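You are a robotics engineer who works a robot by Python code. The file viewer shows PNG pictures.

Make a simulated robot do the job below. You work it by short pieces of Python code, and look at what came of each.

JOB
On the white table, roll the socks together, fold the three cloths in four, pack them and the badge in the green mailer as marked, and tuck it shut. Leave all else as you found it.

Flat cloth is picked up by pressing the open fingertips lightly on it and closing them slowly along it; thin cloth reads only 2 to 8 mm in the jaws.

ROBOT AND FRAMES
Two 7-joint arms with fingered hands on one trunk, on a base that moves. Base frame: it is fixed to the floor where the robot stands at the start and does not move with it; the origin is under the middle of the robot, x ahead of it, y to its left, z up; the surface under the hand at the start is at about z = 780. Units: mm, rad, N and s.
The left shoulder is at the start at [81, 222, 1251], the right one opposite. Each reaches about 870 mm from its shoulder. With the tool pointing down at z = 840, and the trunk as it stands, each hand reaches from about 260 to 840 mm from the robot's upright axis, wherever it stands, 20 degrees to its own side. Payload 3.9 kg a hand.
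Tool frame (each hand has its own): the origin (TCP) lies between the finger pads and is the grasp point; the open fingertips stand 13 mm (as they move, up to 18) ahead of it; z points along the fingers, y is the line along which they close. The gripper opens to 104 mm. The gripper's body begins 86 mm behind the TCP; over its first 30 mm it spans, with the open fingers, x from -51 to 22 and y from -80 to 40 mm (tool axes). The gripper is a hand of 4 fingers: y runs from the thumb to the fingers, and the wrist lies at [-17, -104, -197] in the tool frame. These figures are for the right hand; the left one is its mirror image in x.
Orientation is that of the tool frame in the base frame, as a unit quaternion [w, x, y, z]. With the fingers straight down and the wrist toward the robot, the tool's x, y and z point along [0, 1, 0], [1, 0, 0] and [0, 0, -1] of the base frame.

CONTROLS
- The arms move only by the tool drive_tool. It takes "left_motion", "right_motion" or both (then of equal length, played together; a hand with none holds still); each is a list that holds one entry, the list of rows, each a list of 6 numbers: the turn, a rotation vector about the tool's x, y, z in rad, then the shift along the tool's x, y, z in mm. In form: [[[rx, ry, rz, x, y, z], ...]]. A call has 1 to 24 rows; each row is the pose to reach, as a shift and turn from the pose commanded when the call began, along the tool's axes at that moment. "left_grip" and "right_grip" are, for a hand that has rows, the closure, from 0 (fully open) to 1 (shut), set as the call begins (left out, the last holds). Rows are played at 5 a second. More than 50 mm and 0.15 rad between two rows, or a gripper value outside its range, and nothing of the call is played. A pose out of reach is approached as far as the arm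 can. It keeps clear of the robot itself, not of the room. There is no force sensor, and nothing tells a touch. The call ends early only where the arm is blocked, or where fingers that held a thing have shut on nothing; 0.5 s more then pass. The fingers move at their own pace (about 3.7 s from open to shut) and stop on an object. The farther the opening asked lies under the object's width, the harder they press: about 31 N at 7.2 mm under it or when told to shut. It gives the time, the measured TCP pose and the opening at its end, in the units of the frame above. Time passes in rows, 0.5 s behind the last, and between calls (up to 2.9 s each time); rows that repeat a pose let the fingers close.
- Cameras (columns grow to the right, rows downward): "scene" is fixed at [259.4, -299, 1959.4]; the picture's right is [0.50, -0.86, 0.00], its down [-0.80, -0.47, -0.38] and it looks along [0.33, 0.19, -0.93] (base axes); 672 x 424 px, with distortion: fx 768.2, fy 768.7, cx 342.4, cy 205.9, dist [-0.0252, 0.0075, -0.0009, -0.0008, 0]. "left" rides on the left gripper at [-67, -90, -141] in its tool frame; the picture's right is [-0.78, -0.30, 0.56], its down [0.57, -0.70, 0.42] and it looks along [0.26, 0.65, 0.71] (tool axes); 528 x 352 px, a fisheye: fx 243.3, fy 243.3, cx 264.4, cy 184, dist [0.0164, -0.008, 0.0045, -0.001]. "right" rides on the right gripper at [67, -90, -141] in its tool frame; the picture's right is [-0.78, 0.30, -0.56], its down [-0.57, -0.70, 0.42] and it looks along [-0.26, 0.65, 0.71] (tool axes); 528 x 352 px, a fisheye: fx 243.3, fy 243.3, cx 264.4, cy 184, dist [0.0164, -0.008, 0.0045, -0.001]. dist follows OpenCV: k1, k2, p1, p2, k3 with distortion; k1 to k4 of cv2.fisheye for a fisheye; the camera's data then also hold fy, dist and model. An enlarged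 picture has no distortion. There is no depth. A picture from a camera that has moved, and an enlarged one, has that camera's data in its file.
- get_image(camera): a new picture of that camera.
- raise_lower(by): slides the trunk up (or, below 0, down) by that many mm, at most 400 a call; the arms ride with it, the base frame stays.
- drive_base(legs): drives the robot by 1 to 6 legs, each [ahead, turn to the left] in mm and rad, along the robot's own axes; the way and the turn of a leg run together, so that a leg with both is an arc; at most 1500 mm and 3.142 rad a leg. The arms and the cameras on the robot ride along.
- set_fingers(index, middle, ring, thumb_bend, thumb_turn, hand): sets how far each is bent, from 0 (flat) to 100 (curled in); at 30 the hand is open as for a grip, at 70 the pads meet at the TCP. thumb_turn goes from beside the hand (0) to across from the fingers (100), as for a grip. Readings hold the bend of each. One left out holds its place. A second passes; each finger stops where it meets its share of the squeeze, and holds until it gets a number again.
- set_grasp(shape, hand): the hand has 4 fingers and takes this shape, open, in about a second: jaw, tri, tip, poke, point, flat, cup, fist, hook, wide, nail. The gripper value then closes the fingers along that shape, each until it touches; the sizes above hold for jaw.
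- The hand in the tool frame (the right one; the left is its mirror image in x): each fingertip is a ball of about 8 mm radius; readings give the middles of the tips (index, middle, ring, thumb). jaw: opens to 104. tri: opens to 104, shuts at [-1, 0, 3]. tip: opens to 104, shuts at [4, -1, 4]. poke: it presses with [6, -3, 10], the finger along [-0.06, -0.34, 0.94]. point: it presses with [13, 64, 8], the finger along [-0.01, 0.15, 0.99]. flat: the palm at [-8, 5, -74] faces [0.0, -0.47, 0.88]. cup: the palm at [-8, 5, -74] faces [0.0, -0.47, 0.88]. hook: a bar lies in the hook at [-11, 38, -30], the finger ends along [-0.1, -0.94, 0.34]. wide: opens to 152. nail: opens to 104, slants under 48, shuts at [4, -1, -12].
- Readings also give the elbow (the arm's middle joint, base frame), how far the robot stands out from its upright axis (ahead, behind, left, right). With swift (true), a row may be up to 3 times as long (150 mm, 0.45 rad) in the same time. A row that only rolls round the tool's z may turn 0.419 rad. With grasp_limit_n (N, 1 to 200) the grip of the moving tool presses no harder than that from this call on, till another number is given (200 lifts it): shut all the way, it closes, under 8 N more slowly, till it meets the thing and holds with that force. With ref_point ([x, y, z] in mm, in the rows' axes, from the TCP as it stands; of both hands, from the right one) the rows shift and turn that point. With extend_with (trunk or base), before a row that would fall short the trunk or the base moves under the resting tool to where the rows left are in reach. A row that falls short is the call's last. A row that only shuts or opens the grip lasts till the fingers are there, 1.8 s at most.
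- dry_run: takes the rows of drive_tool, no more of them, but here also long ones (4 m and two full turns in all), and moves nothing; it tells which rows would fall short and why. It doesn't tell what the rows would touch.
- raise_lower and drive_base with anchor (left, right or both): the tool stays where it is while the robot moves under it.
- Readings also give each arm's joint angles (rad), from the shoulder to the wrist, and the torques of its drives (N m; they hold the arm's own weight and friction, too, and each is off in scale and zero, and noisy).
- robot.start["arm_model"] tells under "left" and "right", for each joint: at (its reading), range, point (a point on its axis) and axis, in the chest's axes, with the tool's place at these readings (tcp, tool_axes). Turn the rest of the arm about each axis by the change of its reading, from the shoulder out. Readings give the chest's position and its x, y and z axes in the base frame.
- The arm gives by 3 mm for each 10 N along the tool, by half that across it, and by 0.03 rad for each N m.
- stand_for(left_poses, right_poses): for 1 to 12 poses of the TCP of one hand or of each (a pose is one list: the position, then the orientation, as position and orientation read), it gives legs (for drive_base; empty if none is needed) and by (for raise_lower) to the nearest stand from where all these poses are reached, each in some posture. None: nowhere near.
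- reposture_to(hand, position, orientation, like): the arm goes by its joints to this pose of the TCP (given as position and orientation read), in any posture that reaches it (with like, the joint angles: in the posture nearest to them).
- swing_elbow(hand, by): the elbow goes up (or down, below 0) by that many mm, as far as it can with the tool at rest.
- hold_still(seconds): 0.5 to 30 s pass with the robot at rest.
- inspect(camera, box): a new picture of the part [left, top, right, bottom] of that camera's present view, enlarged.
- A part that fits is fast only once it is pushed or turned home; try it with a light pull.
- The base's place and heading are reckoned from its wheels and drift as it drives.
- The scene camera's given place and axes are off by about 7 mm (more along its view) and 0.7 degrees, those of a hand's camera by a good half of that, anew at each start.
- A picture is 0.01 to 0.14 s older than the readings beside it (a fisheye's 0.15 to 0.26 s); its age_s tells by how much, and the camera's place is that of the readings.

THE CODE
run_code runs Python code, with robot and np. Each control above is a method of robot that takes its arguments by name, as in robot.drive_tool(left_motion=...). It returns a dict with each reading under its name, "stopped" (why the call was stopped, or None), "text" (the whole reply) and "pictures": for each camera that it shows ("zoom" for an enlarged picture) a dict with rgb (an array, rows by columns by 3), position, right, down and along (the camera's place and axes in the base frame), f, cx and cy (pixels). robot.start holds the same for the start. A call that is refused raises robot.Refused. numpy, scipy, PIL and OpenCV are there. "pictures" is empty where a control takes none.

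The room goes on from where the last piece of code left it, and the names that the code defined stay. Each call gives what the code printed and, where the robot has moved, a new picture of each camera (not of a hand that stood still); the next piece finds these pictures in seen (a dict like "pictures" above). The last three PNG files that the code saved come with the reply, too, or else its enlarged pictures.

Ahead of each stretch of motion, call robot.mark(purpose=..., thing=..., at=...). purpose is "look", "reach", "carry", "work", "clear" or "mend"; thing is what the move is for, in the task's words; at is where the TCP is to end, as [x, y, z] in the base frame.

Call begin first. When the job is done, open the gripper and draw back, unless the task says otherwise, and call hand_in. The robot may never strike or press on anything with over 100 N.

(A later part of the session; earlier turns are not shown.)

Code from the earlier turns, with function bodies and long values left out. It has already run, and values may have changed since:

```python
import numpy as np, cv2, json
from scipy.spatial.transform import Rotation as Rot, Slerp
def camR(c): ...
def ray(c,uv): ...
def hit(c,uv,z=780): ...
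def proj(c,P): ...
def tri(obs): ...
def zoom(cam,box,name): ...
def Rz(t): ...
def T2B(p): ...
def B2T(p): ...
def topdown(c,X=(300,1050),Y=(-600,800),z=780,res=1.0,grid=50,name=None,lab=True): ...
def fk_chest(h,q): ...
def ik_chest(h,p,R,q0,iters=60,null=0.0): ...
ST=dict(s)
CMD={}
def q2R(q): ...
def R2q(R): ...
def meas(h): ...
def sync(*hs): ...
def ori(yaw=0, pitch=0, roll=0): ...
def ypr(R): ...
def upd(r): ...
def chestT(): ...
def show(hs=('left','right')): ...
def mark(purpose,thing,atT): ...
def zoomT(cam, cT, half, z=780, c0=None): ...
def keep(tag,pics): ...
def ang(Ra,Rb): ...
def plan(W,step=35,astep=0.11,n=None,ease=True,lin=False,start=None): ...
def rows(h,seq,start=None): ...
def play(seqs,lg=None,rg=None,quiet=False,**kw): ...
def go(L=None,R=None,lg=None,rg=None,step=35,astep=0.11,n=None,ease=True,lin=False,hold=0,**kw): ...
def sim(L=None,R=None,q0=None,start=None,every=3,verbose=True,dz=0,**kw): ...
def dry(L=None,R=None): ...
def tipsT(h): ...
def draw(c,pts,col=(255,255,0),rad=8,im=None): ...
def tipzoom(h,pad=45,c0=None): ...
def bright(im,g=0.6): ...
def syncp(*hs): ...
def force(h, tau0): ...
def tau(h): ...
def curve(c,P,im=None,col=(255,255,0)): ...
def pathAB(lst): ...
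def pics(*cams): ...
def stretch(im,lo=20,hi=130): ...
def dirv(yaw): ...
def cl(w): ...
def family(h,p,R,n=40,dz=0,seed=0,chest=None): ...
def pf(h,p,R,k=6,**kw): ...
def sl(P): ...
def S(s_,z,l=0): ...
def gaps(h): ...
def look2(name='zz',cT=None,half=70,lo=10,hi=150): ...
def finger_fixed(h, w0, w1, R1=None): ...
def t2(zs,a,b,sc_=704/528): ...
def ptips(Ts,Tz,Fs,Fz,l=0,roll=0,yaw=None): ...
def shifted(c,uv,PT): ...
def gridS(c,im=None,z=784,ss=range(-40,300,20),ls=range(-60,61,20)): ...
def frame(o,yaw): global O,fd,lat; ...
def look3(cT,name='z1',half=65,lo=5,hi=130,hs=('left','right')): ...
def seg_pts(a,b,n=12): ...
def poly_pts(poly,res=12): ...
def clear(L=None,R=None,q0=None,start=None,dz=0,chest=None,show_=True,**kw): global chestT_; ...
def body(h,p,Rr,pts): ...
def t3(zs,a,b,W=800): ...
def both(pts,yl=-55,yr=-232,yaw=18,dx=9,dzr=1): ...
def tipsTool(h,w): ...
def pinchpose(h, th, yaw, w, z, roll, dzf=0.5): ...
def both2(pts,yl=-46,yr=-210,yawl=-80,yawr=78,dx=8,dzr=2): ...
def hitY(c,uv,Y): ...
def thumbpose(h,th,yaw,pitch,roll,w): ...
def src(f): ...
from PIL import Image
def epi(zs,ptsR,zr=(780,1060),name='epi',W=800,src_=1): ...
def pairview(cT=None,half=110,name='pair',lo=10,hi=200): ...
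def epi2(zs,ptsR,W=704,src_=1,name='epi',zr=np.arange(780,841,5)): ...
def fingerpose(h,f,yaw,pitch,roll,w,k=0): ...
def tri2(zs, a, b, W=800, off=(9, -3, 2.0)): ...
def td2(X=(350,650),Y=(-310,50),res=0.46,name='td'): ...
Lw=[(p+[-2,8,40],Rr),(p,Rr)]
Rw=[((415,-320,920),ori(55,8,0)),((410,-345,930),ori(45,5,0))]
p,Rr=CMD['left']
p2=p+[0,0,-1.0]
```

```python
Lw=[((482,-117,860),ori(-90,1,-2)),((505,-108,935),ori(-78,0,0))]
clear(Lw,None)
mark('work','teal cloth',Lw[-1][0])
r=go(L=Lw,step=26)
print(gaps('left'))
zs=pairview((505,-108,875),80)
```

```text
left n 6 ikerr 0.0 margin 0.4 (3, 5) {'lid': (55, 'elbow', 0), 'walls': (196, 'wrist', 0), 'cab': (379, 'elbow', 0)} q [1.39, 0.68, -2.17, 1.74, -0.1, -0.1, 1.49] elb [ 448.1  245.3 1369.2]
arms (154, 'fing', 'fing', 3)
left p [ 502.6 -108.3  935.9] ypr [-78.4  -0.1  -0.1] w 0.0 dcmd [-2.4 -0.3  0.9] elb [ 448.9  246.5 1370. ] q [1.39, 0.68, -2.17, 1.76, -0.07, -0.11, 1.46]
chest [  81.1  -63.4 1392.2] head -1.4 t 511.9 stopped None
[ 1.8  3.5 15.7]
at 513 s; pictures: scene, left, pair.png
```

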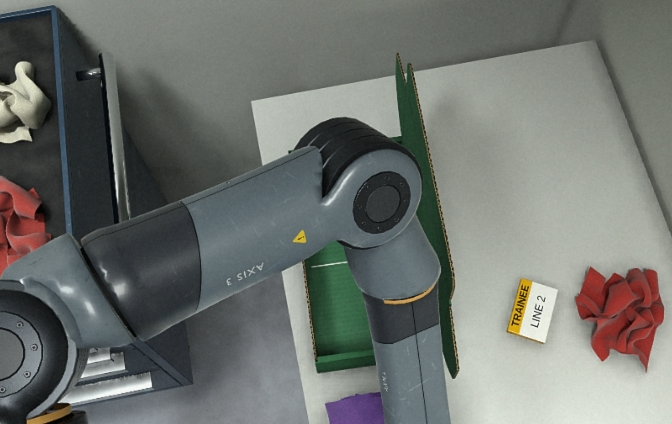

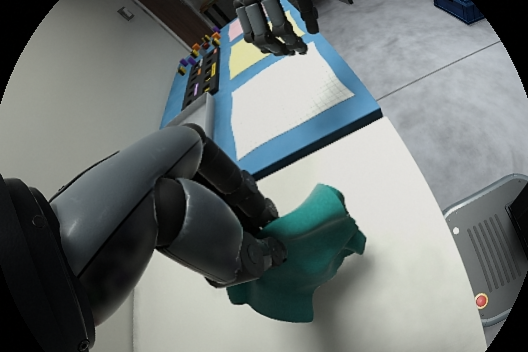

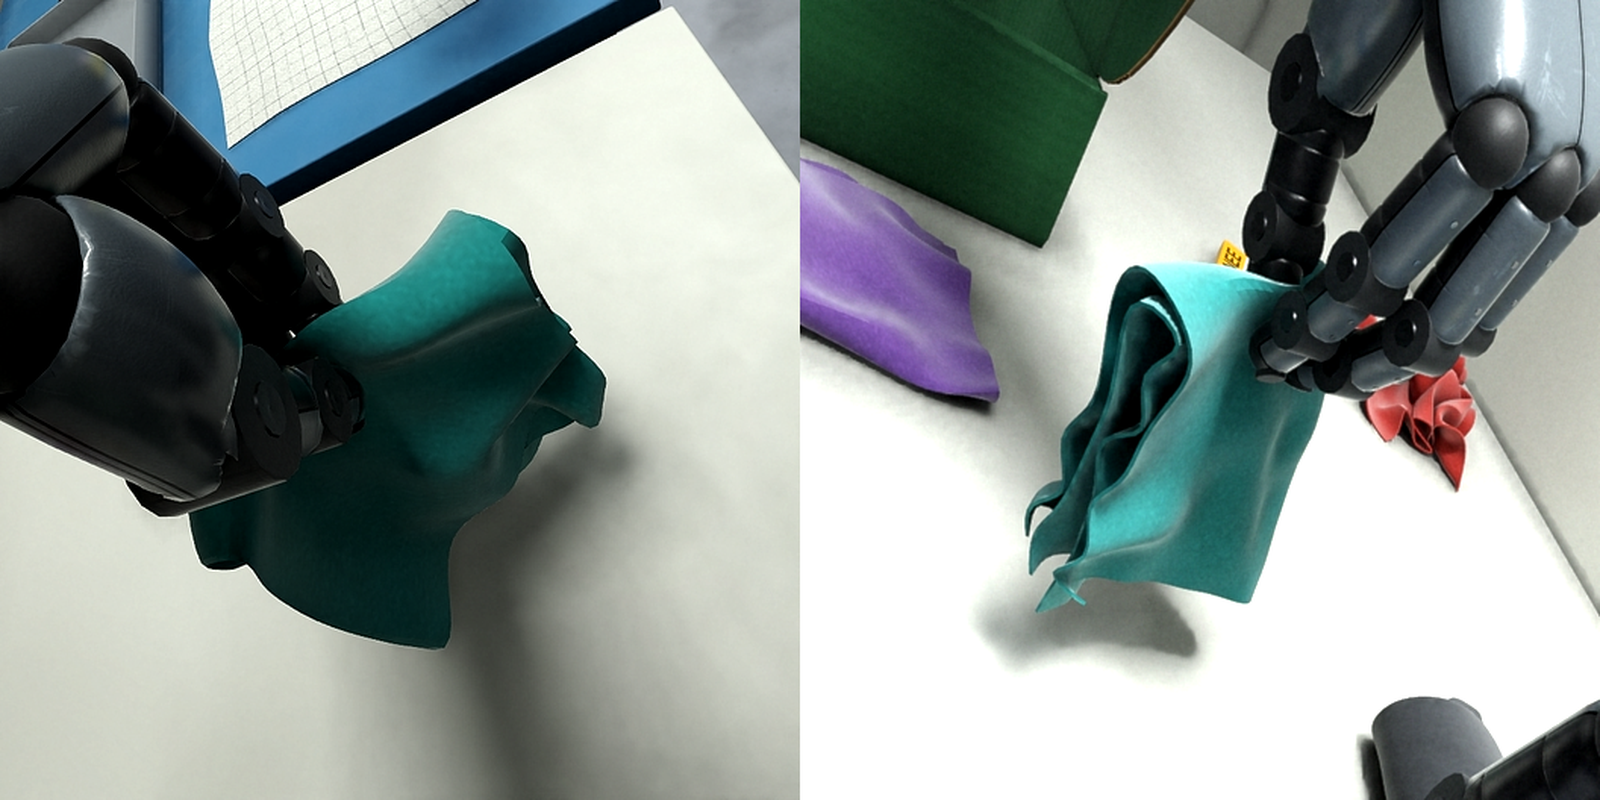

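```python
def layway(start,yaw,adv=(0,28,58,86,108,122),zs_=(928,912,888,858,827,810),pit=(-4,-10,-16,-24,-31,-34)):
    d=dirv(yaw)
    return [((start[0]+d[0]*a,start[1]+d[1]*a,z),ori(yaw,p_,0)) for a,z,p_ in zip(adv,zs_,pit)]
print(dirv(0))
Lw=[((560,-75,942),ori(-42,0,0))]+layway((606,-55),-5,pit=(-4,-10,-16,-22,-27,-30))
for dz in (-130,-170,-210):
    print(dz); clear(Lw,None,dz=dz)
```

```text
[1. 0. 0.]
-130
left n 18 ikerr 0.7 margin 0.27 (3, 2) {'lid': (99, 'elbow', 17), 'walls': (222, 'fing', 11), 'cab': (330, 'upper', 17)} q [1.27, -0.0, -1.6, 0.37, 1.59, -1.04, 0.58] elb [ 429.    61.5 1166.8]
arms (201, 'fing', 'fing', 0)
-170
left n 18 ikerr 0.2 margin 0.21 (3, 7) {'lid': (105, 'elbow', 16), 'walls': (222, 'fing', 11), 'cab': (320, 'upper', 17)} q [1.5, 0.17, -2.01, 0.74, 1.99, -0.93, 0.72] elb [ 457.2   93.9 1191.9]
arms (218, 'fing', 'fing', 0)
-210
left n 18 ikerr 0.2 margin 0.1 (3, 13) {'lid': (97, 'elbow', 17), 'walls': (222, 'fing', 11), 'cab': (301, 'upper', 17)} q [1.63, 0.25, -2.06, 0.89, 2.07, -0.92, 0.76] elb [ 463.2  103.6 1193.1]
arms (240, 'fing', 'fing', 0)
at 513 s; pictures: none, as the robot has not moved
```

```python
P_=pics('scene')
z=zoomT('scene',(875,195),105,z=790,c0=P_['scene'])
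Image.fromarray(stretch(z['rgb'],10,190)).resize((1000,int(1000*z['rgb'].shape[0]/z['rgb'].shape[1])),Image.LANCZOS).save('red.png')
im=topdown(z,X=(770,985),Y=(80,310),z=790,res=0.22,grid=20)
Image.fromarray(stretch(im,10,190)).save('td.png')
zs_red=z
print(B2T(np.array(z['position'])))
```

```text
[ 395.8   -3.7 1959.4]
at 514 s; pictures: red.png, td.png
```

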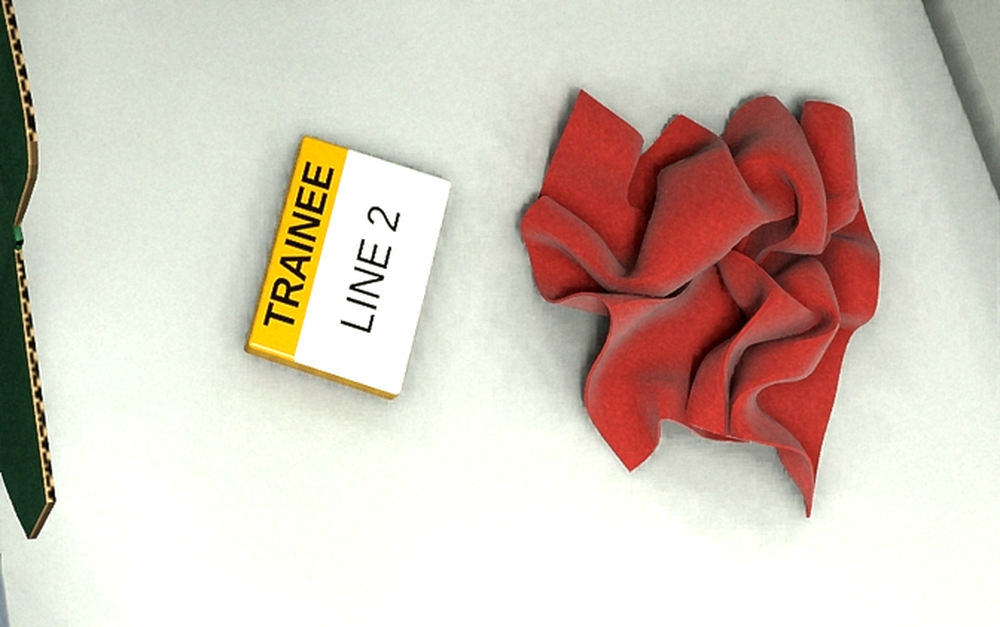

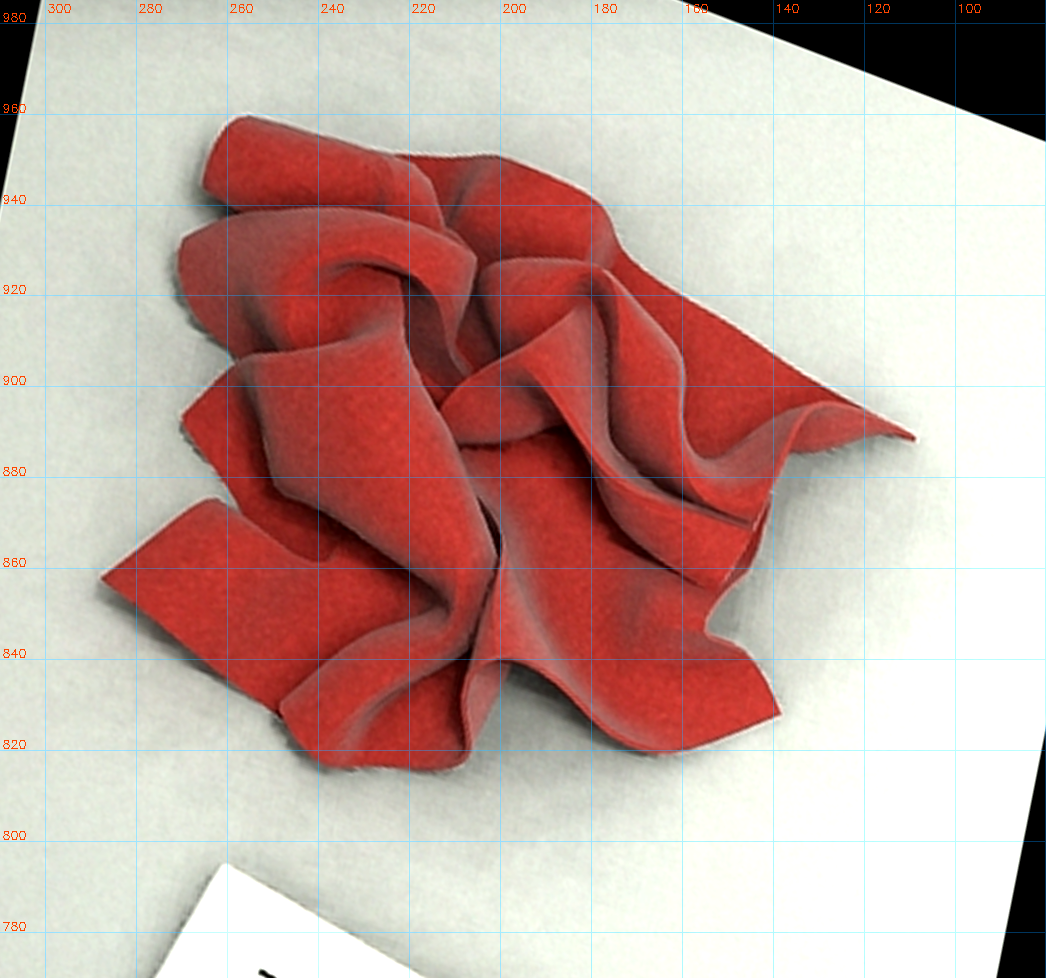

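```python
Lw=[((590,-78,945),ori(-42,3,0)),((720,-62,945),ori(-8,10,0))]
Rw=[((470,-385,950),ori(40,5,0)),((520,-400,965),ori(35,8,0))]
res=clear(Lw,Rw)
lay=[((852,-62,918),18),((848,-62,894),22),((813,-62,881),26),((780,-62,863),30),((750,-62,840),33),((724,-62,816),35),((715,-62,808),35)]
Lw2=[(p,ori(0,pt,0)) for p,pt in lay]
st={'left':(np.array(Lw[-1][0],float),Lw[-1][1]),'right':(np.array(Rw[-1][0],float),Rw[-1][1])}
clear(Lw2,[Rw[-1]],q0=res,start=st,dz=-150)
```

```text
left n 13 ikerr 0.0 margin 0.41 (3, 0) {'lid': (75, 'elbow', 12), 'walls': (257, 'thumb', 6), 'cab': (415, 'upper', 12)} q [1.18, 0.57, -1.86, 1.4, 0.2, -0.79, 1.92] elb [ 438.3  228.5 1306.5]
right n 13 ikerr 0.2 margin 0.28 (4, 0) {'lid': (453, 'fing', 0), 'walls': (520, 'fing', 0), 'cab': (724, 'cam', 0)} q [1.14, 1.63, -1.93, 2.05, 2.33, 0.08, -0.94] elb [ 241.7 -563.  1437.1]
arms (169, 'fing', 'fing', 0)
left n 11 ikerr 0.1 margin 0.64 (3, 10) {'lid': (7, 'fore1', 8), 'walls': (116, 'fore1', 10), 'cab': (283, 'upper', 10)} q [1.06, 0.48, -1.92, 1.34, -0.29, -1.19, 2.32] elb [ 423.8  215.6 1116.8]
right n 11 ikerr 0.1 margin 0.15 (4, 0) {'lid': (492, 'fing', 0), 'walls': (579, 'fing', 0), 'cab': (722, 'upper', 0)} q [1.82, 2.07, -2.35, 2.36, 1.56, -0.28, -0.2] elb [ 127.3 -563.4 1323.4]
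arms (229, 'cam', 'fing', 8)
at 514 s; pictures: none, as the robot has not moved
```

```python
def mklay(x0,y0,yaw,pm=1.0):
    d=dirv(yaw)
    lay=[(4,918,24),(0,894,27),(-35,881,29),(-66,863,31),(-95,840,33),(-120,816,35),(-129,808,35)]
    return [((x0+d[0]*a,y0+d[1]*a,z),ori(yaw,pt*pm,0)) for a,z,pt in lay]
for dz in (0,-40,-80):
  for yaw,y0 in ((0,-62),(12,-45)):
    print('dz',dz,'yaw',yaw)
    L2=[((590,-78,945),ori(-42,5,0)),((720,-62,945),ori(-8,14,0))]+mklay(835,y0,yaw)
    clear(L2,None,dz=dz)
```

```text
dz 0 yaw 0
left n 22 ikerr 7.9 margin 0.03 (3, 16) {'lid': (59, 'elbow', 13), 'walls': (185, 'fore2', 21), 'cab': (368, 'upper', 21)} q [0.89, -0.02, -2.54, 0.52, -0.03, -0.95, 2.78] elb [ 365.6  104.7 1188.6]
arms (167, 'fing', 'fing', 0)
dz 0 yaw 12
left n 22 ikerr 13.4 margin 0.03 (3, 16) {'lid': (60, 'elbow', 12), 'walls': (213, 'fore1', 21), 'cab': (365, 'upper', 21)} q [0.83, -0.15, -2.54, 0.36, 0.26, -1.02, 2.64] elb [ 340.2   73.3 1176.9]
arms (167, 'fing', 'fing', 0)
dz -40 yaw 0
left n 22 ikerr 0.2 margin 0.37 (3, 0) {'lid': (43, 'fore1', 19), 'walls': (150, 'fore1', 21), 'cab': (332, 'upper', 21)} q [0.87, 0.21, -2.0, 0.82, -0.42, -1.04, 2.52] elb [ 381.4  158.6 1157.9]
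arms (172, 'fing', 'fing', 0)
dz -40 yaw 12
left n 22 ikerr 0.2 margin 0.37 (3, 0) {'lid': (54, 'elbow', 13), 'walls': (180, 'elbow', 21), 'cab': (342, 'upper', 21)} q [0.86, 0.03, -2.06, 0.64, -0.13, -1.15, 2.48] elb [ 368.2  107.7 1150.4]
arms (170, 'wrist', 'fing', 21)
dz -80 yaw 0
left n 22 ikerr 0.2 margin 0.33 (3, 0) {'lid': (30, 'fore1', 19), 'walls': (143, 'fore1', 21), 'cab': (327, 'upper', 21)} q [1.0, 0.32, -2.06, 1.07, -0.3, -1.14, 2.48] elb [ 410.3  178.6 1154.5]
arms (184, 'fing', 'fing', 0)
dz -80 yaw 12
left n 22 ikerr 0.2 margin 0.33 (3, 0) {'lid': (54, 'elbow', 13), 'walls': (172, 'elbow', 21), 'cab': (336, 'upper', 21)} q [1.03, 0.15, -2.11, 0.96, -0.02, -1.28, 2.47] elb [ 406.7  131.6 1149.5]
arms (166, 'cam', 'fing', 21)
at 514 s; pictures: none, as the robot has not moved
```

```python
Lw=[((590,-78,945),ori(-42,5,0)),((735,-52,945),ori(0,16,0))]
Rw=[((450,-370,945),ori(40,5,0)),((490,-385,960),ori(35,8,0))]
mark('carry','teal cloth',(722,-63,808))
r=go(L=Lw,R=Rw,step=38,astep=0.13)
upd(robot.raise_lower(by=-80,anchor='both')); sync(); show()
L2=mklay(850,-43,9)
clear(L2,None); dry(L2,None)
zs=pairview((740,-55,880),80)
```

```text
left p [733.6 -53.7 945.8] ypr [-0.2 16.1 -0. ] w 0.0 dcmd [-1.4 -1.7  0.8] elb [ 429.7  223.4 1282. ] q [1.1, 0.53, -1.79, 1.35, 0.08, -0.94, 2.01]
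right p [ 489.5 -385.4  959.9] ypr [35.1  7.9 -0.1] w 32.5 dcmd [-0.5 -0.4 -0.1] elb [ 237.2 -563.4 1443. ] q [1.19, 1.65, -2.04, 2.13, 2.38, 0.16, -1.02]
chest [  81.2  -63.2 1392.2] head -1.4 t 516.8 stopped None
left p [733.1 -53.8 946.7] ypr [-0.3 16.2  0. ] w 0.0 dcmd [0. 0. 0.] elb [ 437.7  244.4 1258. ] q [1.19, 0.64, -1.76, 1.54, 0.17, -1.02, 1.94]
right p [ 489.6 -384.9  960.4] ypr [35.3  7.9 -0.1] w 32.5 dcmd [0. 0. 0.] elb [ 214.3 -557.7 1428.9] q [1.81, 1.75, -2.53, 2.19, 2.79, 0.03, -1.36]
chest [  81.2  -63.4 1331.6] head -1.4 t 518.7 stopped None
left n 10 ikerr 0.2 margin 0.56 (2, 9) {'lid': (41, 'elbow', 0), 'walls': (158, 'elbow', 9), 'cab': (328, 'upper', 9)} q [0.89, 0.15, -1.95, 0.79, -0.25, -1.13, 2.42] elb [ 383.9  138.9 1140.4]
arms (206, 'cam', 'fing', 9)
every row is in reach
left fingertips at the last pose, as now bent (base frame): [[430.0, -591.0, 805.0], [442.0, -578.0, 805.0], [450.0, -561.0, 807.0], [424.0, -576.0, 797.0]]
at 519 s; pictures: scene, right, left, pair.png
```

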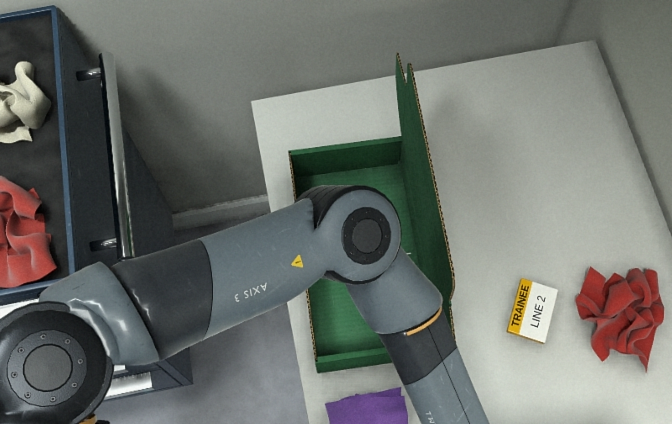

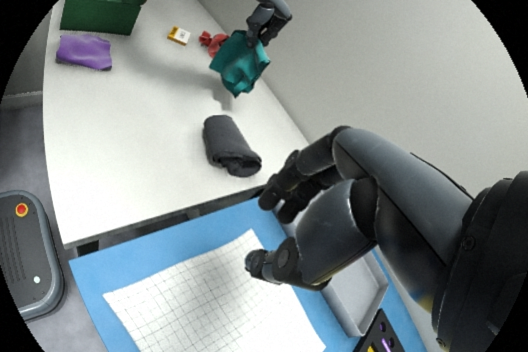

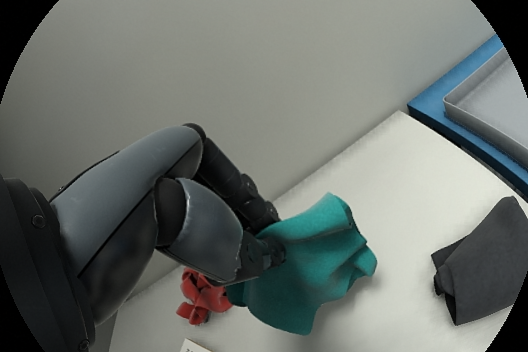

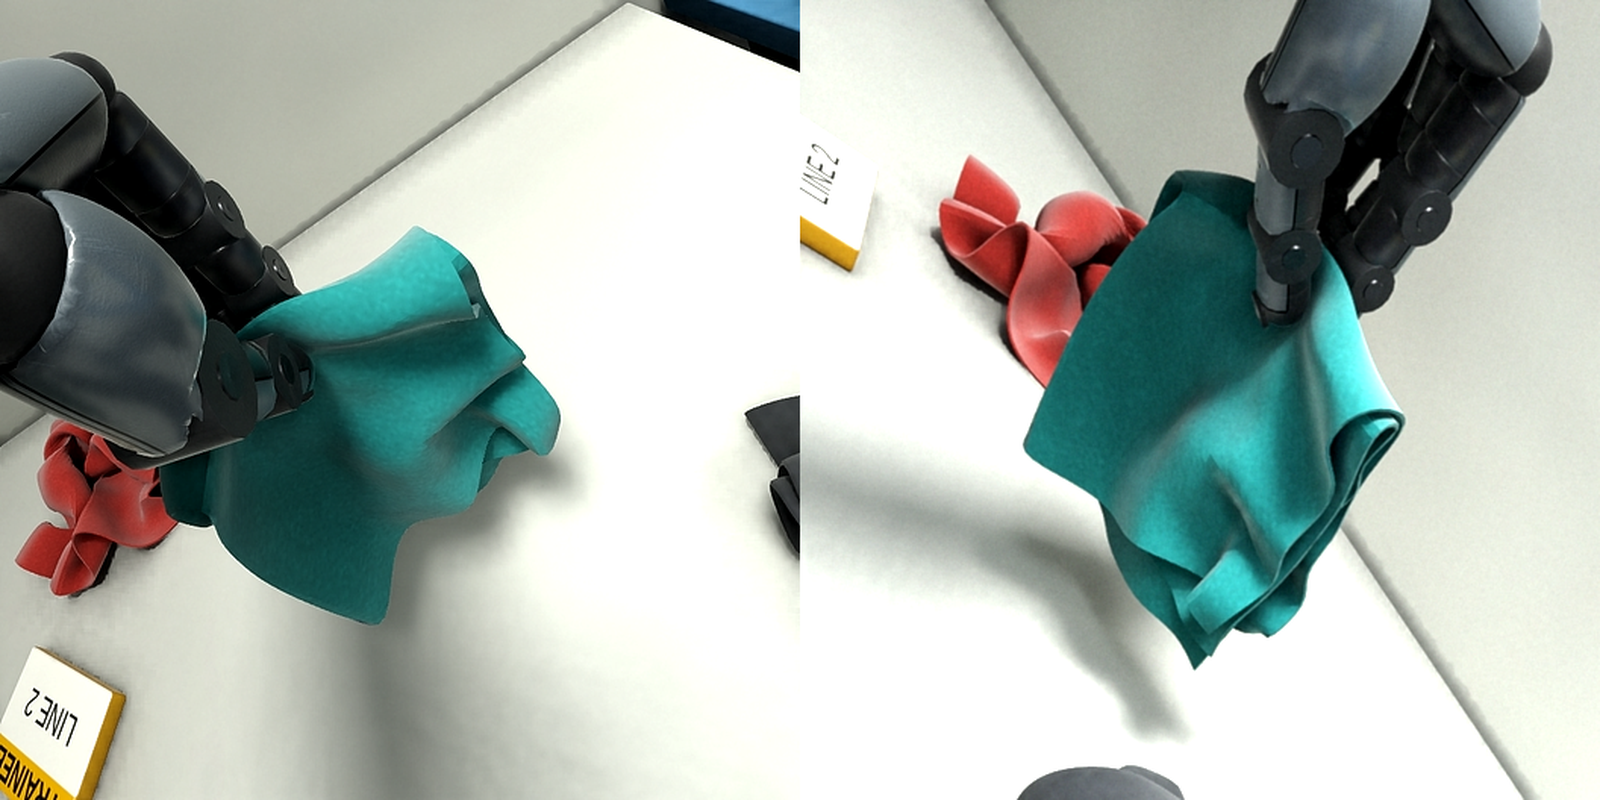

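```python
print(tri2(zs,(385,622),(1025,452)))
print(tri2(zs,(553,452),(1197,668)))
print(tri2(zs,(420,228),(1400,415)))
epi2([zs[0],zs[1]],[(1025*704/800,452*704/800),(1197*704/800,668*704/800),(1270*704/800,636*704/800),(1100*704/800,500*704/800)],zr=np.arange(800,921,10))
```

```text
(array([683. , -23.9, 852.2]), array([0.5, 0.5]))
(array([ 718.4, -100.6,  836.4]), array([6.1, 6.1]))
(array([ 724.2, -110.4,  950.3]), array([1.4, 1.4]))
at 519 s; pictures: epi.png
```

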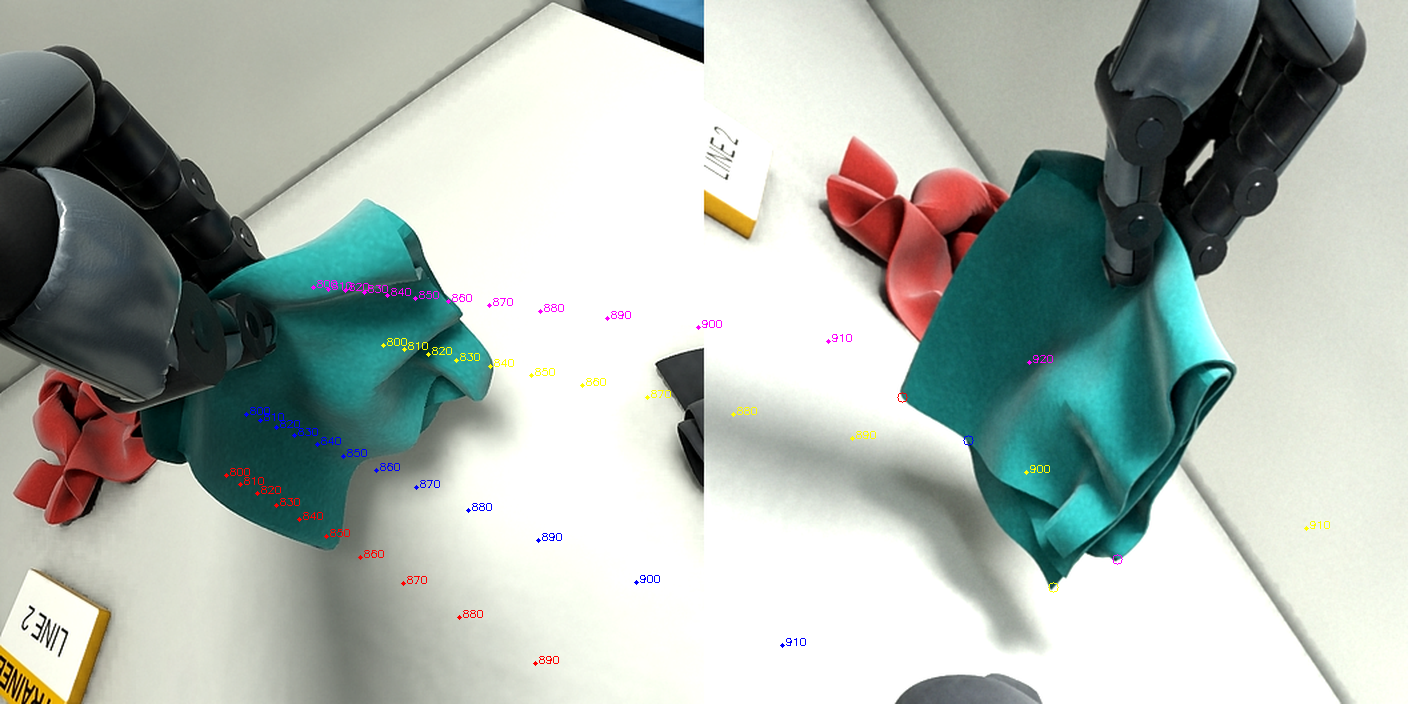

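```python
def mklay2(x0,y0,yaw,pend=-16):
    d=dirv(yaw)
    lay=[(-8,925,0.0),(4,900,0.2),(34,884,0.45),(62,862,0.7),(88,834,0.9),(106,813,1.0),(112,806,1.0)]
    return [((x0+d[0]*a,y0+d[1]*a,z),ori(yaw,pt*pend,0)) for a,z,pt in lay]
Rw=[((590,-375,965),ori(35,14,0))]
res=clear(None,Rw)
for dz in (-100,-130,-160):
    print('dz',dz)
    st={'left':CMD['left'],'right':(np.array(Rw[-1][0],float),Rw[-1][1])}
    clear(mklay2(675,-58,-3),[Rw[-1]],q0={'right':res['right']},start=st,dz=dz)
```

```text
right n 4 ikerr 0.0 margin 0.1 (5, 0) {'lid': (472, 'fing', 2), 'walls': (556, 'fing', 3), 'cab': (763, 'upper', 3)} q [1.27, 1.6, -1.85, 1.97, 2.69, -0.02, -1.18] elb [ 256.2 -556.9 1388.4]
arms (193, 'cam', 'fing', 3)
dz -100
left n 9 ikerr 0.1 margin 0.55 (2, 8) {'lid': (23, 'elbow', 4), 'walls': (223, 'elbow', 7), 'cab': (295, 'upper', 0)} q [1.29, 0.14, -1.62, 0.59, 1.35, -0.87, 0.83] elb [ 444.3   99.  1148.1]
right n 9 ikerr 0.2 margin 0.09 (3, 0) {'lid': (472, 'fing', 0), 'walls': (556, 'fing', 8), 'cab': (723, 'upper', 8)} q [1.91, 1.8, -2.47, 2.22, 1.37, -0.03, 0.13] elb [ 202.  -558.5 1333.7]
arms (190, 'cam', 'fing', 4)
dz -130
left n 9 ikerr 0.2 margin 0.54 (4, 1) {'lid': (17, 'elbow', 4), 'walls': (208, 'elbow', 8), 'cab': (275, 'upper', 0)} q [1.33, 0.26, -1.6, 0.78, 1.31, -0.92, 0.91] elb [ 454.7  126.2 1137.9]
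right n 9 ikerr 0.1 margin 0.03 (3, 0) {'lid': (472, 'fing', 0), 'walls': (556, 'fing', 8), 'cab': (710, 'upper', 0)} q [2.11, 1.87, -2.54, 2.24, 1.68, -0.17, -0.14] elb [ 183.2 -559.7 1304.9]
arms (190, 'cam', 'fing', 4)
dz -160
left n 9 ikerr 0.2 margin 0.51 (4, 1) {'lid': (10, 'elbow', 5), 'walls': (195, 'elbow', 8), 'cab': (256, 'upper', 0)} q [1.37, 0.33, -1.58, 0.89, 1.31, -0.97, 0.95] elb [ 460.1  142.1 1125.3]
right n 9 ikerr 0.1 margin 0.03 (3, 0) {'lid': (472, 'fing', 0), 'walls': (556, 'fing', 8), 'cab': (698, 'upper', 0)} q [2.22, 1.96, -2.53, 2.26, 1.72, -0.3, -0.17] elb [ 164.  -562.5 1265.8]
arms (190, 'cam', 'fing', 4)
at 519 s; pictures: none, as the robot has not moved
```

```python
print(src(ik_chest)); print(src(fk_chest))
def elbow_up(h,q,by,c=None,Rc=None):
    # null-space walk till the elbow has risen by 'by'
    q=np.array(q,float); p0,R0_,pts,_=fk_chest(h,q); z0=pts[3][2]
    for it in range(400):
        p,Rr,pts,_=fk_chest(h,q)
        if (pts[3][2]-z0-by)*np.sign(by)>=0: break
        J=np.zeros((6,7)); dz=np.zeros(7)
        for j in range(7):
            d=np.zeros(7); d[j]=1e-4; p1,R1,pt1,_=fk_chest(h,q+d)
            J[:3,j]=(p1-p)/1e-4; J[3:,j]=Rot.from_matrix(R1@Rr.T).as_rotvec()/1e-4*200; dz[j]=(pt1[3][2]-pts[3][2])/1e-4
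        n=np.linalg.svd(J)[2][-1]; n*=np.sign(n@dz)*np.sign(by)
        q=ik_chest(h,p0,R0_,q+0.01*n)[0]
    return q
for by in (40,70):
    qu=elbow_up('left',ST['left_joint angles'],by); print(by,qu.round(2))
    for dz in (-100,-130):
        clear(mklay2(675,-62,-3),None,q0={'left':qu},dz=dz)
print('thumb-ward steep')
def mklay3(x0,y0,yaw):
    d=dirv(yaw)
    lay=[(-10,915,36),(0,876,44),(-35,869,44),(-70,862,43),(-98,846,40),(-124,824,37),(-142,808,35)]
    return [((x0+d[0]*a,y0+d[1]*a,z),ori(yaw,pt,0)) for a,z,pt in lay]
clear(mklay3(862,-40,10),None)
```

```text
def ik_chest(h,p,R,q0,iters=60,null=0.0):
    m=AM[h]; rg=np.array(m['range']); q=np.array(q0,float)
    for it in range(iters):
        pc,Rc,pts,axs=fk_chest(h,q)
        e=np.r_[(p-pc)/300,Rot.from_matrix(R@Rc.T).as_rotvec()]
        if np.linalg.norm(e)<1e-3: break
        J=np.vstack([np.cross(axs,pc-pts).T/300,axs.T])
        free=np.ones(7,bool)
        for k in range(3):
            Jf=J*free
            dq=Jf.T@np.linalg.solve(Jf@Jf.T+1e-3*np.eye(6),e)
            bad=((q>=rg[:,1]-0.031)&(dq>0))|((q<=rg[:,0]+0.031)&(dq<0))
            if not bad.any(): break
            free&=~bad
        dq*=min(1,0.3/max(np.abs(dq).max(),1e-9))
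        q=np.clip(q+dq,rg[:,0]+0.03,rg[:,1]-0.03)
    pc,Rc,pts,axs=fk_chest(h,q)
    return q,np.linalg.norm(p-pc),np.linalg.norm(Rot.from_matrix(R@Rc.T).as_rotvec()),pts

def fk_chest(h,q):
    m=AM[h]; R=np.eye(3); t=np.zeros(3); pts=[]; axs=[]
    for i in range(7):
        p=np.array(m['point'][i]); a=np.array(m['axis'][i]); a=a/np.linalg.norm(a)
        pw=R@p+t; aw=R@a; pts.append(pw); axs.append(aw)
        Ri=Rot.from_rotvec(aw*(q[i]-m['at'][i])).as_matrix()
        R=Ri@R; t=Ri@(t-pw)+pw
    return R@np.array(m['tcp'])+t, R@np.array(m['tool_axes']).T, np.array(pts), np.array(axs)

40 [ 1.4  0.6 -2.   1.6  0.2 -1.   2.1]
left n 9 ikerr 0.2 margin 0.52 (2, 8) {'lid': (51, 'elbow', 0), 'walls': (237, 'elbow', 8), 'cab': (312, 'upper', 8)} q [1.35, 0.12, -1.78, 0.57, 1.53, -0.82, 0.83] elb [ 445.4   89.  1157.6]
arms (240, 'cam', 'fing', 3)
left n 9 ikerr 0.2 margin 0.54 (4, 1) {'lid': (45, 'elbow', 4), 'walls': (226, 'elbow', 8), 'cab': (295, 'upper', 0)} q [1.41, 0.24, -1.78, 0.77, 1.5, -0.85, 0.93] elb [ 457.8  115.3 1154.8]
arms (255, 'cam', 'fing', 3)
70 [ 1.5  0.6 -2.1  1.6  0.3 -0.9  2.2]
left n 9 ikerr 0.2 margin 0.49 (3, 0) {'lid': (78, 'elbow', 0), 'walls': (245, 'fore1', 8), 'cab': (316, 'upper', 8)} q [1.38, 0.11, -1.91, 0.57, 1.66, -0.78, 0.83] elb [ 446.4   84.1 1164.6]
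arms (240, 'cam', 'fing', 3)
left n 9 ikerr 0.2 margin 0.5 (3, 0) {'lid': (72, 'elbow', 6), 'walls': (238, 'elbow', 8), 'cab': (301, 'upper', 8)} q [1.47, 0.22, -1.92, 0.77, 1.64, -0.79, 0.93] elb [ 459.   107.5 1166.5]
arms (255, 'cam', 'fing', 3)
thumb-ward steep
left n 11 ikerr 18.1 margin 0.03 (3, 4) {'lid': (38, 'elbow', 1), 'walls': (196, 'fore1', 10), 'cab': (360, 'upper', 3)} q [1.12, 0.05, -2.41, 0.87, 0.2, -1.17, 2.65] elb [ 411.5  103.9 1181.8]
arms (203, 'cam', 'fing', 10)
at 519 s; pictures: none, as the robot has not moved
```

```python
mark('carry','teal cloth',(787,-66,806))
upd(robot.swing_elbow(hand='left',by=70)); show()
upd(robot.raise_lower(by=-125,anchor='both')); sync(); show()
L2=mklay2(675,-60,-3)
clear(L2,None); dry(L2,None)
```

```text
left p [733.2 -54.6 945.9] ypr [-0.4 16.4 -0.1] w 0.0 dcmd [ 0.1 -0.8 -0.8] elb [ 462.   204.3 1330.9] q [1.5, 0.56, -2.15, 1.56, 0.29, -0.92, 2.28]
right p [ 489.7 -385.1  960.2] ypr [35.3  7.9 -0.1] w 32.5 dcmd [ 0.2 -0.3 -0.2] elb [ 214.3 -557.7 1428.9] q [1.81, 1.75, -2.52, 2.19, 2.79, 0.03, -1.36]
chest [  81.1  -63.9 1331.9] head -1.4 t 520.5 stopped None
left p [733.7 -53.7 946.1] ypr [-0.4 16.3  0. ] w 0.0 dcmd [0. 0. 0.] elb [ 462.   205.5 1330.1] q [1.51, 0.57, -2.15, 1.57, 0.3, -0.92, 2.27]
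right p [ 490.  -385.3  959.8] ypr [35.  8. -0.] w 32.5 dcmd [0. 0. 0.] elb [ 212.8 -558.  1426.8] q [1.86, 1.76, -2.56, 2.18, 2.88, 0.01, -1.44]
chest [  81.1  -63.5 1327.1] head -1.4 t 521.7 stopped None
left n 9 ikerr 51.5 margin 0.2 (4, 7) {'lid': (95, 'fore1', 8), 'walls': (236, 'wrist', 8), 'cab': (367, 'upper', 8)} q [1.14, -0.07, -1.84, 0.24, 1.62, -0.7, 0.68] elb [ 404.2   57.  1188.7]
arms (209, 'cam', 'fing', 2)
left hand would fall short: row 6, 7 (row 6: the arm is stretched; short by 25.0 mm and 0.017 rad; the last pose is in reach with the trunk moved by -100.0 mm; with extend_with the robot looks for a place from which the rows are in reach)
left fingertips at the last pose, as now bent (base frame): [[466.0, -637.0, 801.0], [481.0, -627.0, 800.0], [494.0, -614.0, 806.0], [463.0, -621.0, 807.0]]
at 522 s; pictures: scene
```

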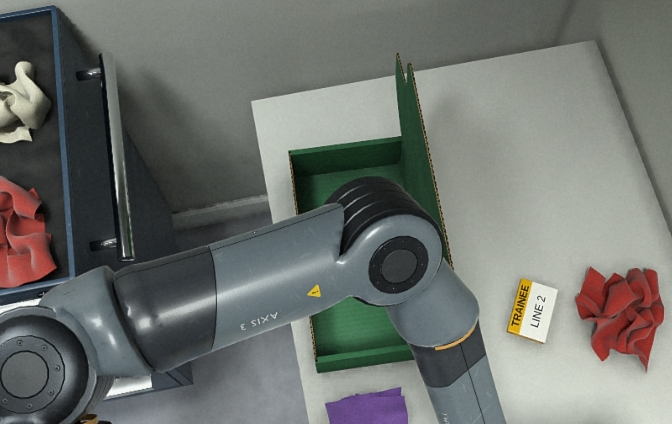

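```python
for by in (-100,-160,-220):
    qu=elbow_up('right',ST['right_joint angles'],by); print(by,qu.round(2))
    p,Rr=CMD['right']
    clear(None,[(p+[1,0,0],Rr)],q0={'right':qu},dz=0)
    clear(None,[(p+[1,0,0],Rr)],q0={'right':qu},dz=-120)
```

```text
-100 [ 1.8  1.8 -2.5  2.2  2.8  0.  -1.4]
right n 1 ikerr 0.8 margin 0.03 (3, 0) {'lid': (479, 'fing', 0), 'walls': (564, 'fing', 0), 'cab': (766, 'cam', 0)} q [1.83, 1.76, -2.54, 2.18, 2.83, 0.02, -1.39] elb [ 213.  -558.  1425.9]
arms (220, 'cam', 'fing', 0)
right n 1 ikerr 0.1 margin 0.03 (4, 0) {'lid': (479, 'fing', 0), 'walls': (564, 'fing', 0), 'cab': (705, 'upper', 0)} q [0.44, 2.23, -0.86, 2.48, 2.2, -0.13, -0.5] elb [ 131.8 -529.9 1368.3]
arms (228, 'cam', 'fing', 0)
-160 [ 1.8  1.8 -2.5  2.2  2.8  0.  -1.4]
right n 1 ikerr 0.8 margin 0.03 (3, 0) {'lid': (479, 'fing', 0), 'walls': (564, 'fing', 0), 'cab': (766, 'cam', 0)} q [1.83, 1.76, -2.54, 2.18, 2.83, 0.02, -1.39] elb [ 213.  -558.  1425.9]
arms (220, 'cam', 'fing', 0)
right n 1 ikerr 0.1 margin 0.03 (4, 0) {'lid': (479, 'fing', 0), 'walls': (564, 'fing', 0), 'cab': (705, 'upper', 0)} q [0.44, 2.23, -0.86, 2.48, 2.2, -0.13, -0.5] elb [ 131.8 -529.9 1368.3]
arms (228, 'cam', 'fing', 0)
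-220 [ 1.8  1.8 -2.5  2.2  2.8  0.  -1.4]
right n 1 ikerr 0.8 margin 0.03 (3, 0) {'lid': (479, 'fing', 0), 'walls': (564, 'fing', 0), 'cab': (766, 'cam', 0)} q [1.83, 1.76, -2.54, 2.18, 2.83, 0.02, -1.39] elb [ 213.  -558.  1425.9]
arms (220, 'cam', 'fing', 0)
right n 1 ikerr 0.1 margin 0.03 (4, 0) {'lid': (479, 'fing', 0), 'walls': (564, 'fing', 0), 'cab': (705, 'upper', 0)} q [0.44, 2.23, -0.86, 2.48, 2.2, -0.13, -0.5] elb [ 131.8 -529.9 1368.3]
arms (228, 'cam', 'fing', 0)
at 522 s; pictures: none, as the robot has not moved
```

```python
for tgt in [((620,-335,910),ori(30,10,0)),((660,-335,910),ori(35,18,0))]:
    res=clear(None,[tgt]); q=res['right']
    for dz in (-40,-80,-120):
        q=clear(None,[(np.array(tgt[0])+[0.5,0,0],tgt[1])],q0={'right':q},start={'right':(np.array(tgt[0],float),tgt[1])},dz=dz,show_=(dz==-120))['right']
```

```text
right n 6 ikerr 0.1 margin 0.03 (5, 0) {'lid': (437, 'fing', 5), 'walls': (511, 'fing', 5), 'cab': (755, 'upper', 5)} q [1.44, 1.28, -2.1, 1.83, 2.83, 0.18, -1.11] elb [ 339.6 -514.4 1374.8]
arms (172, 'cam', 'fing', 5)
right n 1 ikerr 3.5 margin 0.03 (3, 0) {'lid': (437, 'fing', 0), 'walls': (511, 'fing', 0), 'cab': (709, 'upper', 0)} q [2.05, 1.35, -2.54, 2.02, 2.83, 0.11, -0.9] elb [ 311.4 -499.4 1356. ]
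arms (154, 'cam', 'fing', 0)
right n 7 ikerr 0.1 margin 0.03 (5, 0) {'lid': (447, 'fing', 6), 'walls': (517, 'fing', 6), 'cab': (749, 'upper', 6)} q [0.99, 1.31, -1.54, 1.69, 2.63, -0.0, -1.18] elb [ 307.3 -536.6 1309.5]
arms (178, 'cam', 'fing', 4)
right n 1 ikerr 0.1 margin 0.06 (5, 0) {'lid': (447, 'fing', 0), 'walls': (517, 'fing', 0), 'cab': (710, 'upper', 0)} q [1.63, 1.48, -2.06, 1.9, 2.8, -0.02, -1.1] elb [ 296.4 -532.2 1298.7]
arms (163, 'cam', 'fing', 0)
at 522 s; pictures: none, as the robot has not moved
```

```python
tgt=((665,-335,905),ori(35,20,0))
t=dry(None,[tgt])
mark('reach','red cloth',tgt[0])
r=go(R=[tgt],step=40)
mark('carry','teal cloth',(787,-66,806))
upd(robot.raise_lower(by=-120,anchor='both')); sync(); show()
L2=mklay2(675,-60,-3)
clear(L2,None); dry(L2,None)
```

```text
every row is in reach
right fingertips at the last pose, as now bent (base frame): [[215.0, -716.0, 910.0], [210.0, -736.0, 910.0], [204.0, -756.0, 913.0], [168.0, -714.0, 894.0]]
right p [ 664.9 -333.8  905.8] ypr [34.8 19.8 -0.2] w 32.5 dcmd [-0.1  1.2  0.8] elb [ 302.9 -537.4 1299. ] q [0.93, 1.29, -1.54, 1.73, 2.16, 0.08, -0.75]
chest [  81.1  -63.4 1327.8] head -1.4 t 524.8 stopped None
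left p [733.2 -54.1 946.2] ypr [-0.5 16.3  0. ] w 0.0 dcmd [0. 0. 0.] elb [ 449.1  230.2 1294.8] q [1.75, 0.74, -2.09, 1.82, 0.5, -0.96, 2.12]
right p [ 665.  -334.2  905.5] ypr [34.7 19.9  0. ] w 32.5 dcmd [0. 0. 0.] elb [ 292.6 -538.8 1284. ] q [1.49, 1.49, -1.92, 1.91, 2.67, 0.0, -1.02]
chest [  81.3  -63.4 1209.5] head -1.4 t 527.4 stopped None
left n 9 ikerr 0.2 margin 0.47 (3, 0) {'lid': (77, 'elbow', 0), 'walls': (241, 'elbow', 8), 'cab': (306, 'upper', 8)} q [1.46, 0.2, -1.94, 0.74, 1.66, -0.78, 0.91] elb [ 457.5  103.5 1169.2]
arms (149, 'cam', 'fing', 6)
every row is in reach
left fingertips at the last pose, as now bent (base frame): [[467.0, -638.0, 801.0], [481.0, -627.0, 800.0], [495.0, -615.0, 806.0], [464.0, -621.0, 807.0]]
at 528 s; pictures: scene, right
```

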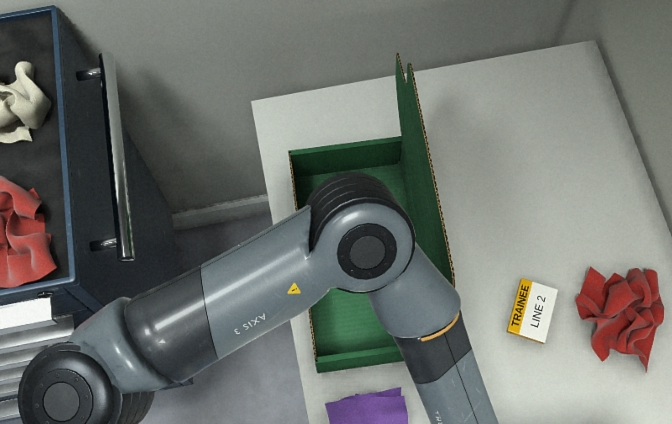

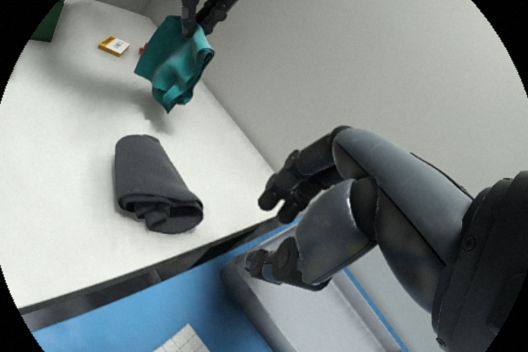

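```python
L2=[((660,-57,925),ori(-3,0,0)),((668,-58,897),ori(-3,-4,0)),((702,-60,884),ori(-3,-9,0)),((735,-62,864),ori(-3,-13,0)),((762,-63,836),ori(-3,-17,0)),((782,-64,814),ori(-3,-19,0)),((789,-65,806),ori(-3,-19,0))]
clear(L2,None,step=24); t=dry(L2,None)
if 'every row is in reach' in t:
    r=go(L=L2,step=24)
    zs=pairview((745,-62,800),80)
```

```text
left n 12 ikerr 0.3 margin 0.34 (4, 11) {'lid': (76, 'elbow', 0), 'walls': (239, 'fing', 3), 'cab': (303, 'upper', 11)} q [1.39, 0.03, -1.81, 0.37, 1.73, -0.9, 0.65] elb [ 439.2   61.9 1140.1]
arms (152, 'cam', 'fing', 8)
every row is in reach
left fingertips at the last pose, as now bent (base frame): [[469.0, -638.0, 801.0], [483.0, -628.0, 800.0], [497.0, -616.0, 806.0], [466.0, -622.0, 807.0]]
left p [788.1 -64.3 806. ] ypr [ -2.9 -19.3  -0.1] w 0.0 dcmd [-0.9  0.7  0. ] elb [ 439.7   62.3 1140. ] q [1.38, 0.03, -1.78, 0.37, 1.71, -0.91, 0.65]
chest [  81.2  -63.  1209.8] head -1.4 t 531.0 stopped None
at 532 s; pictures: scene, left, pair.png
```

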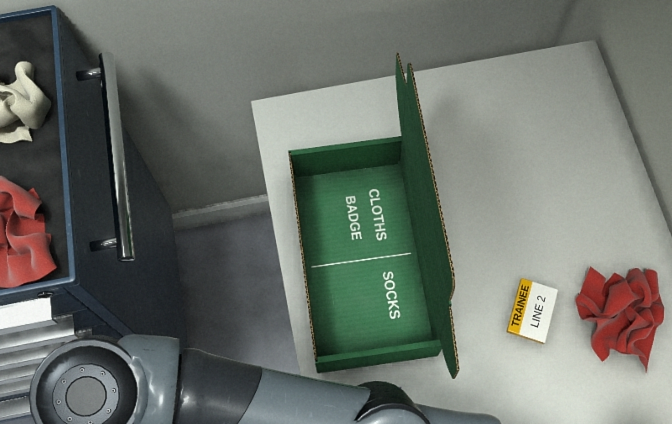

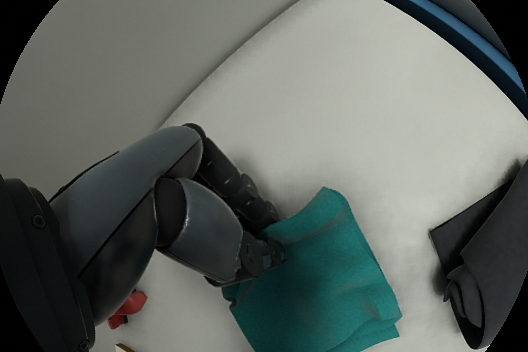

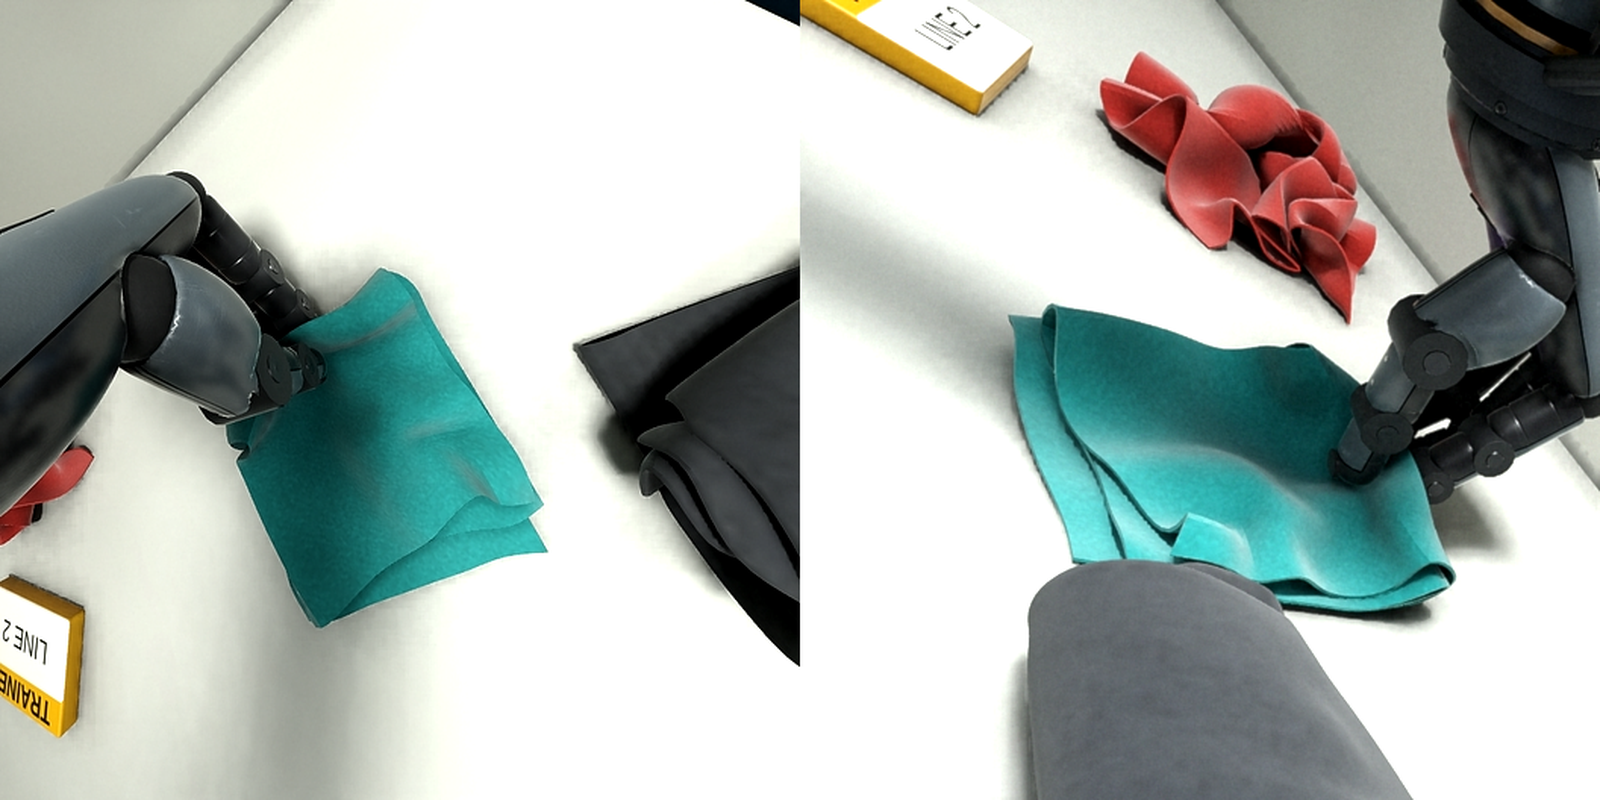

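```python
Ls=[thumbpose('left',th,-3,pt,0,21) for th,pt in [((779,-64,811),-16),((790,-65,807),-10),((805,-66,804),-3),((815,-66,812),2),((808,-66,850),8)]]
clear(Ls,None,step=12); t=dry(Ls,None)
if 'every row is in reach' in t:
    mark('clear','teal cloth',Ls[-1][0])
    r=go(L=Ls[:1],n=2,hold=2,ease=False,lg=cl(21),quiet=True)
    r=go(L=Ls[1:],step=12)
    zs=pairview((750,-62,795),80)
    P_=td2(X=(600,900),Y=(-200,120),res=0.42)
```

```text
left n 9 ikerr 0.2 margin 0.32 (3, 6) {'lid': (70, 'elbow', 8), 'walls': (230, 'fore1', 3), 'cab': (304, 'upper', 0)} q [1.62, 0.37, -2.24, 1.15, 0.87, -0.53, 1.88] elb [ 467.3  142.5 1227. ]
arms (150, 'cam', 'fing', 8)
every row is in reach
left fingertips at the last pose, as now bent (base frame): [[494.0, -669.0, 852.0], [508.0, -659.0, 851.0], [520.0, -645.0, 855.0], [490.0, -652.0, 850.0]]
left p [826.7 -65.4 854. ] ypr [-2.7  7.7 -0.2] w 22.0 dcmd [ 0.4  1.5 -1.8] elb [ 466.9  159.8 1207. ] q [1.53, 0.42, -2.07, 1.14, 0.82, -0.61, 1.76]
chest [  81.3  -63.3 1209.7] head -1.4 t 535.9 stopped None
at 536 s; pictures: scene, left, pair.png, td.png
```

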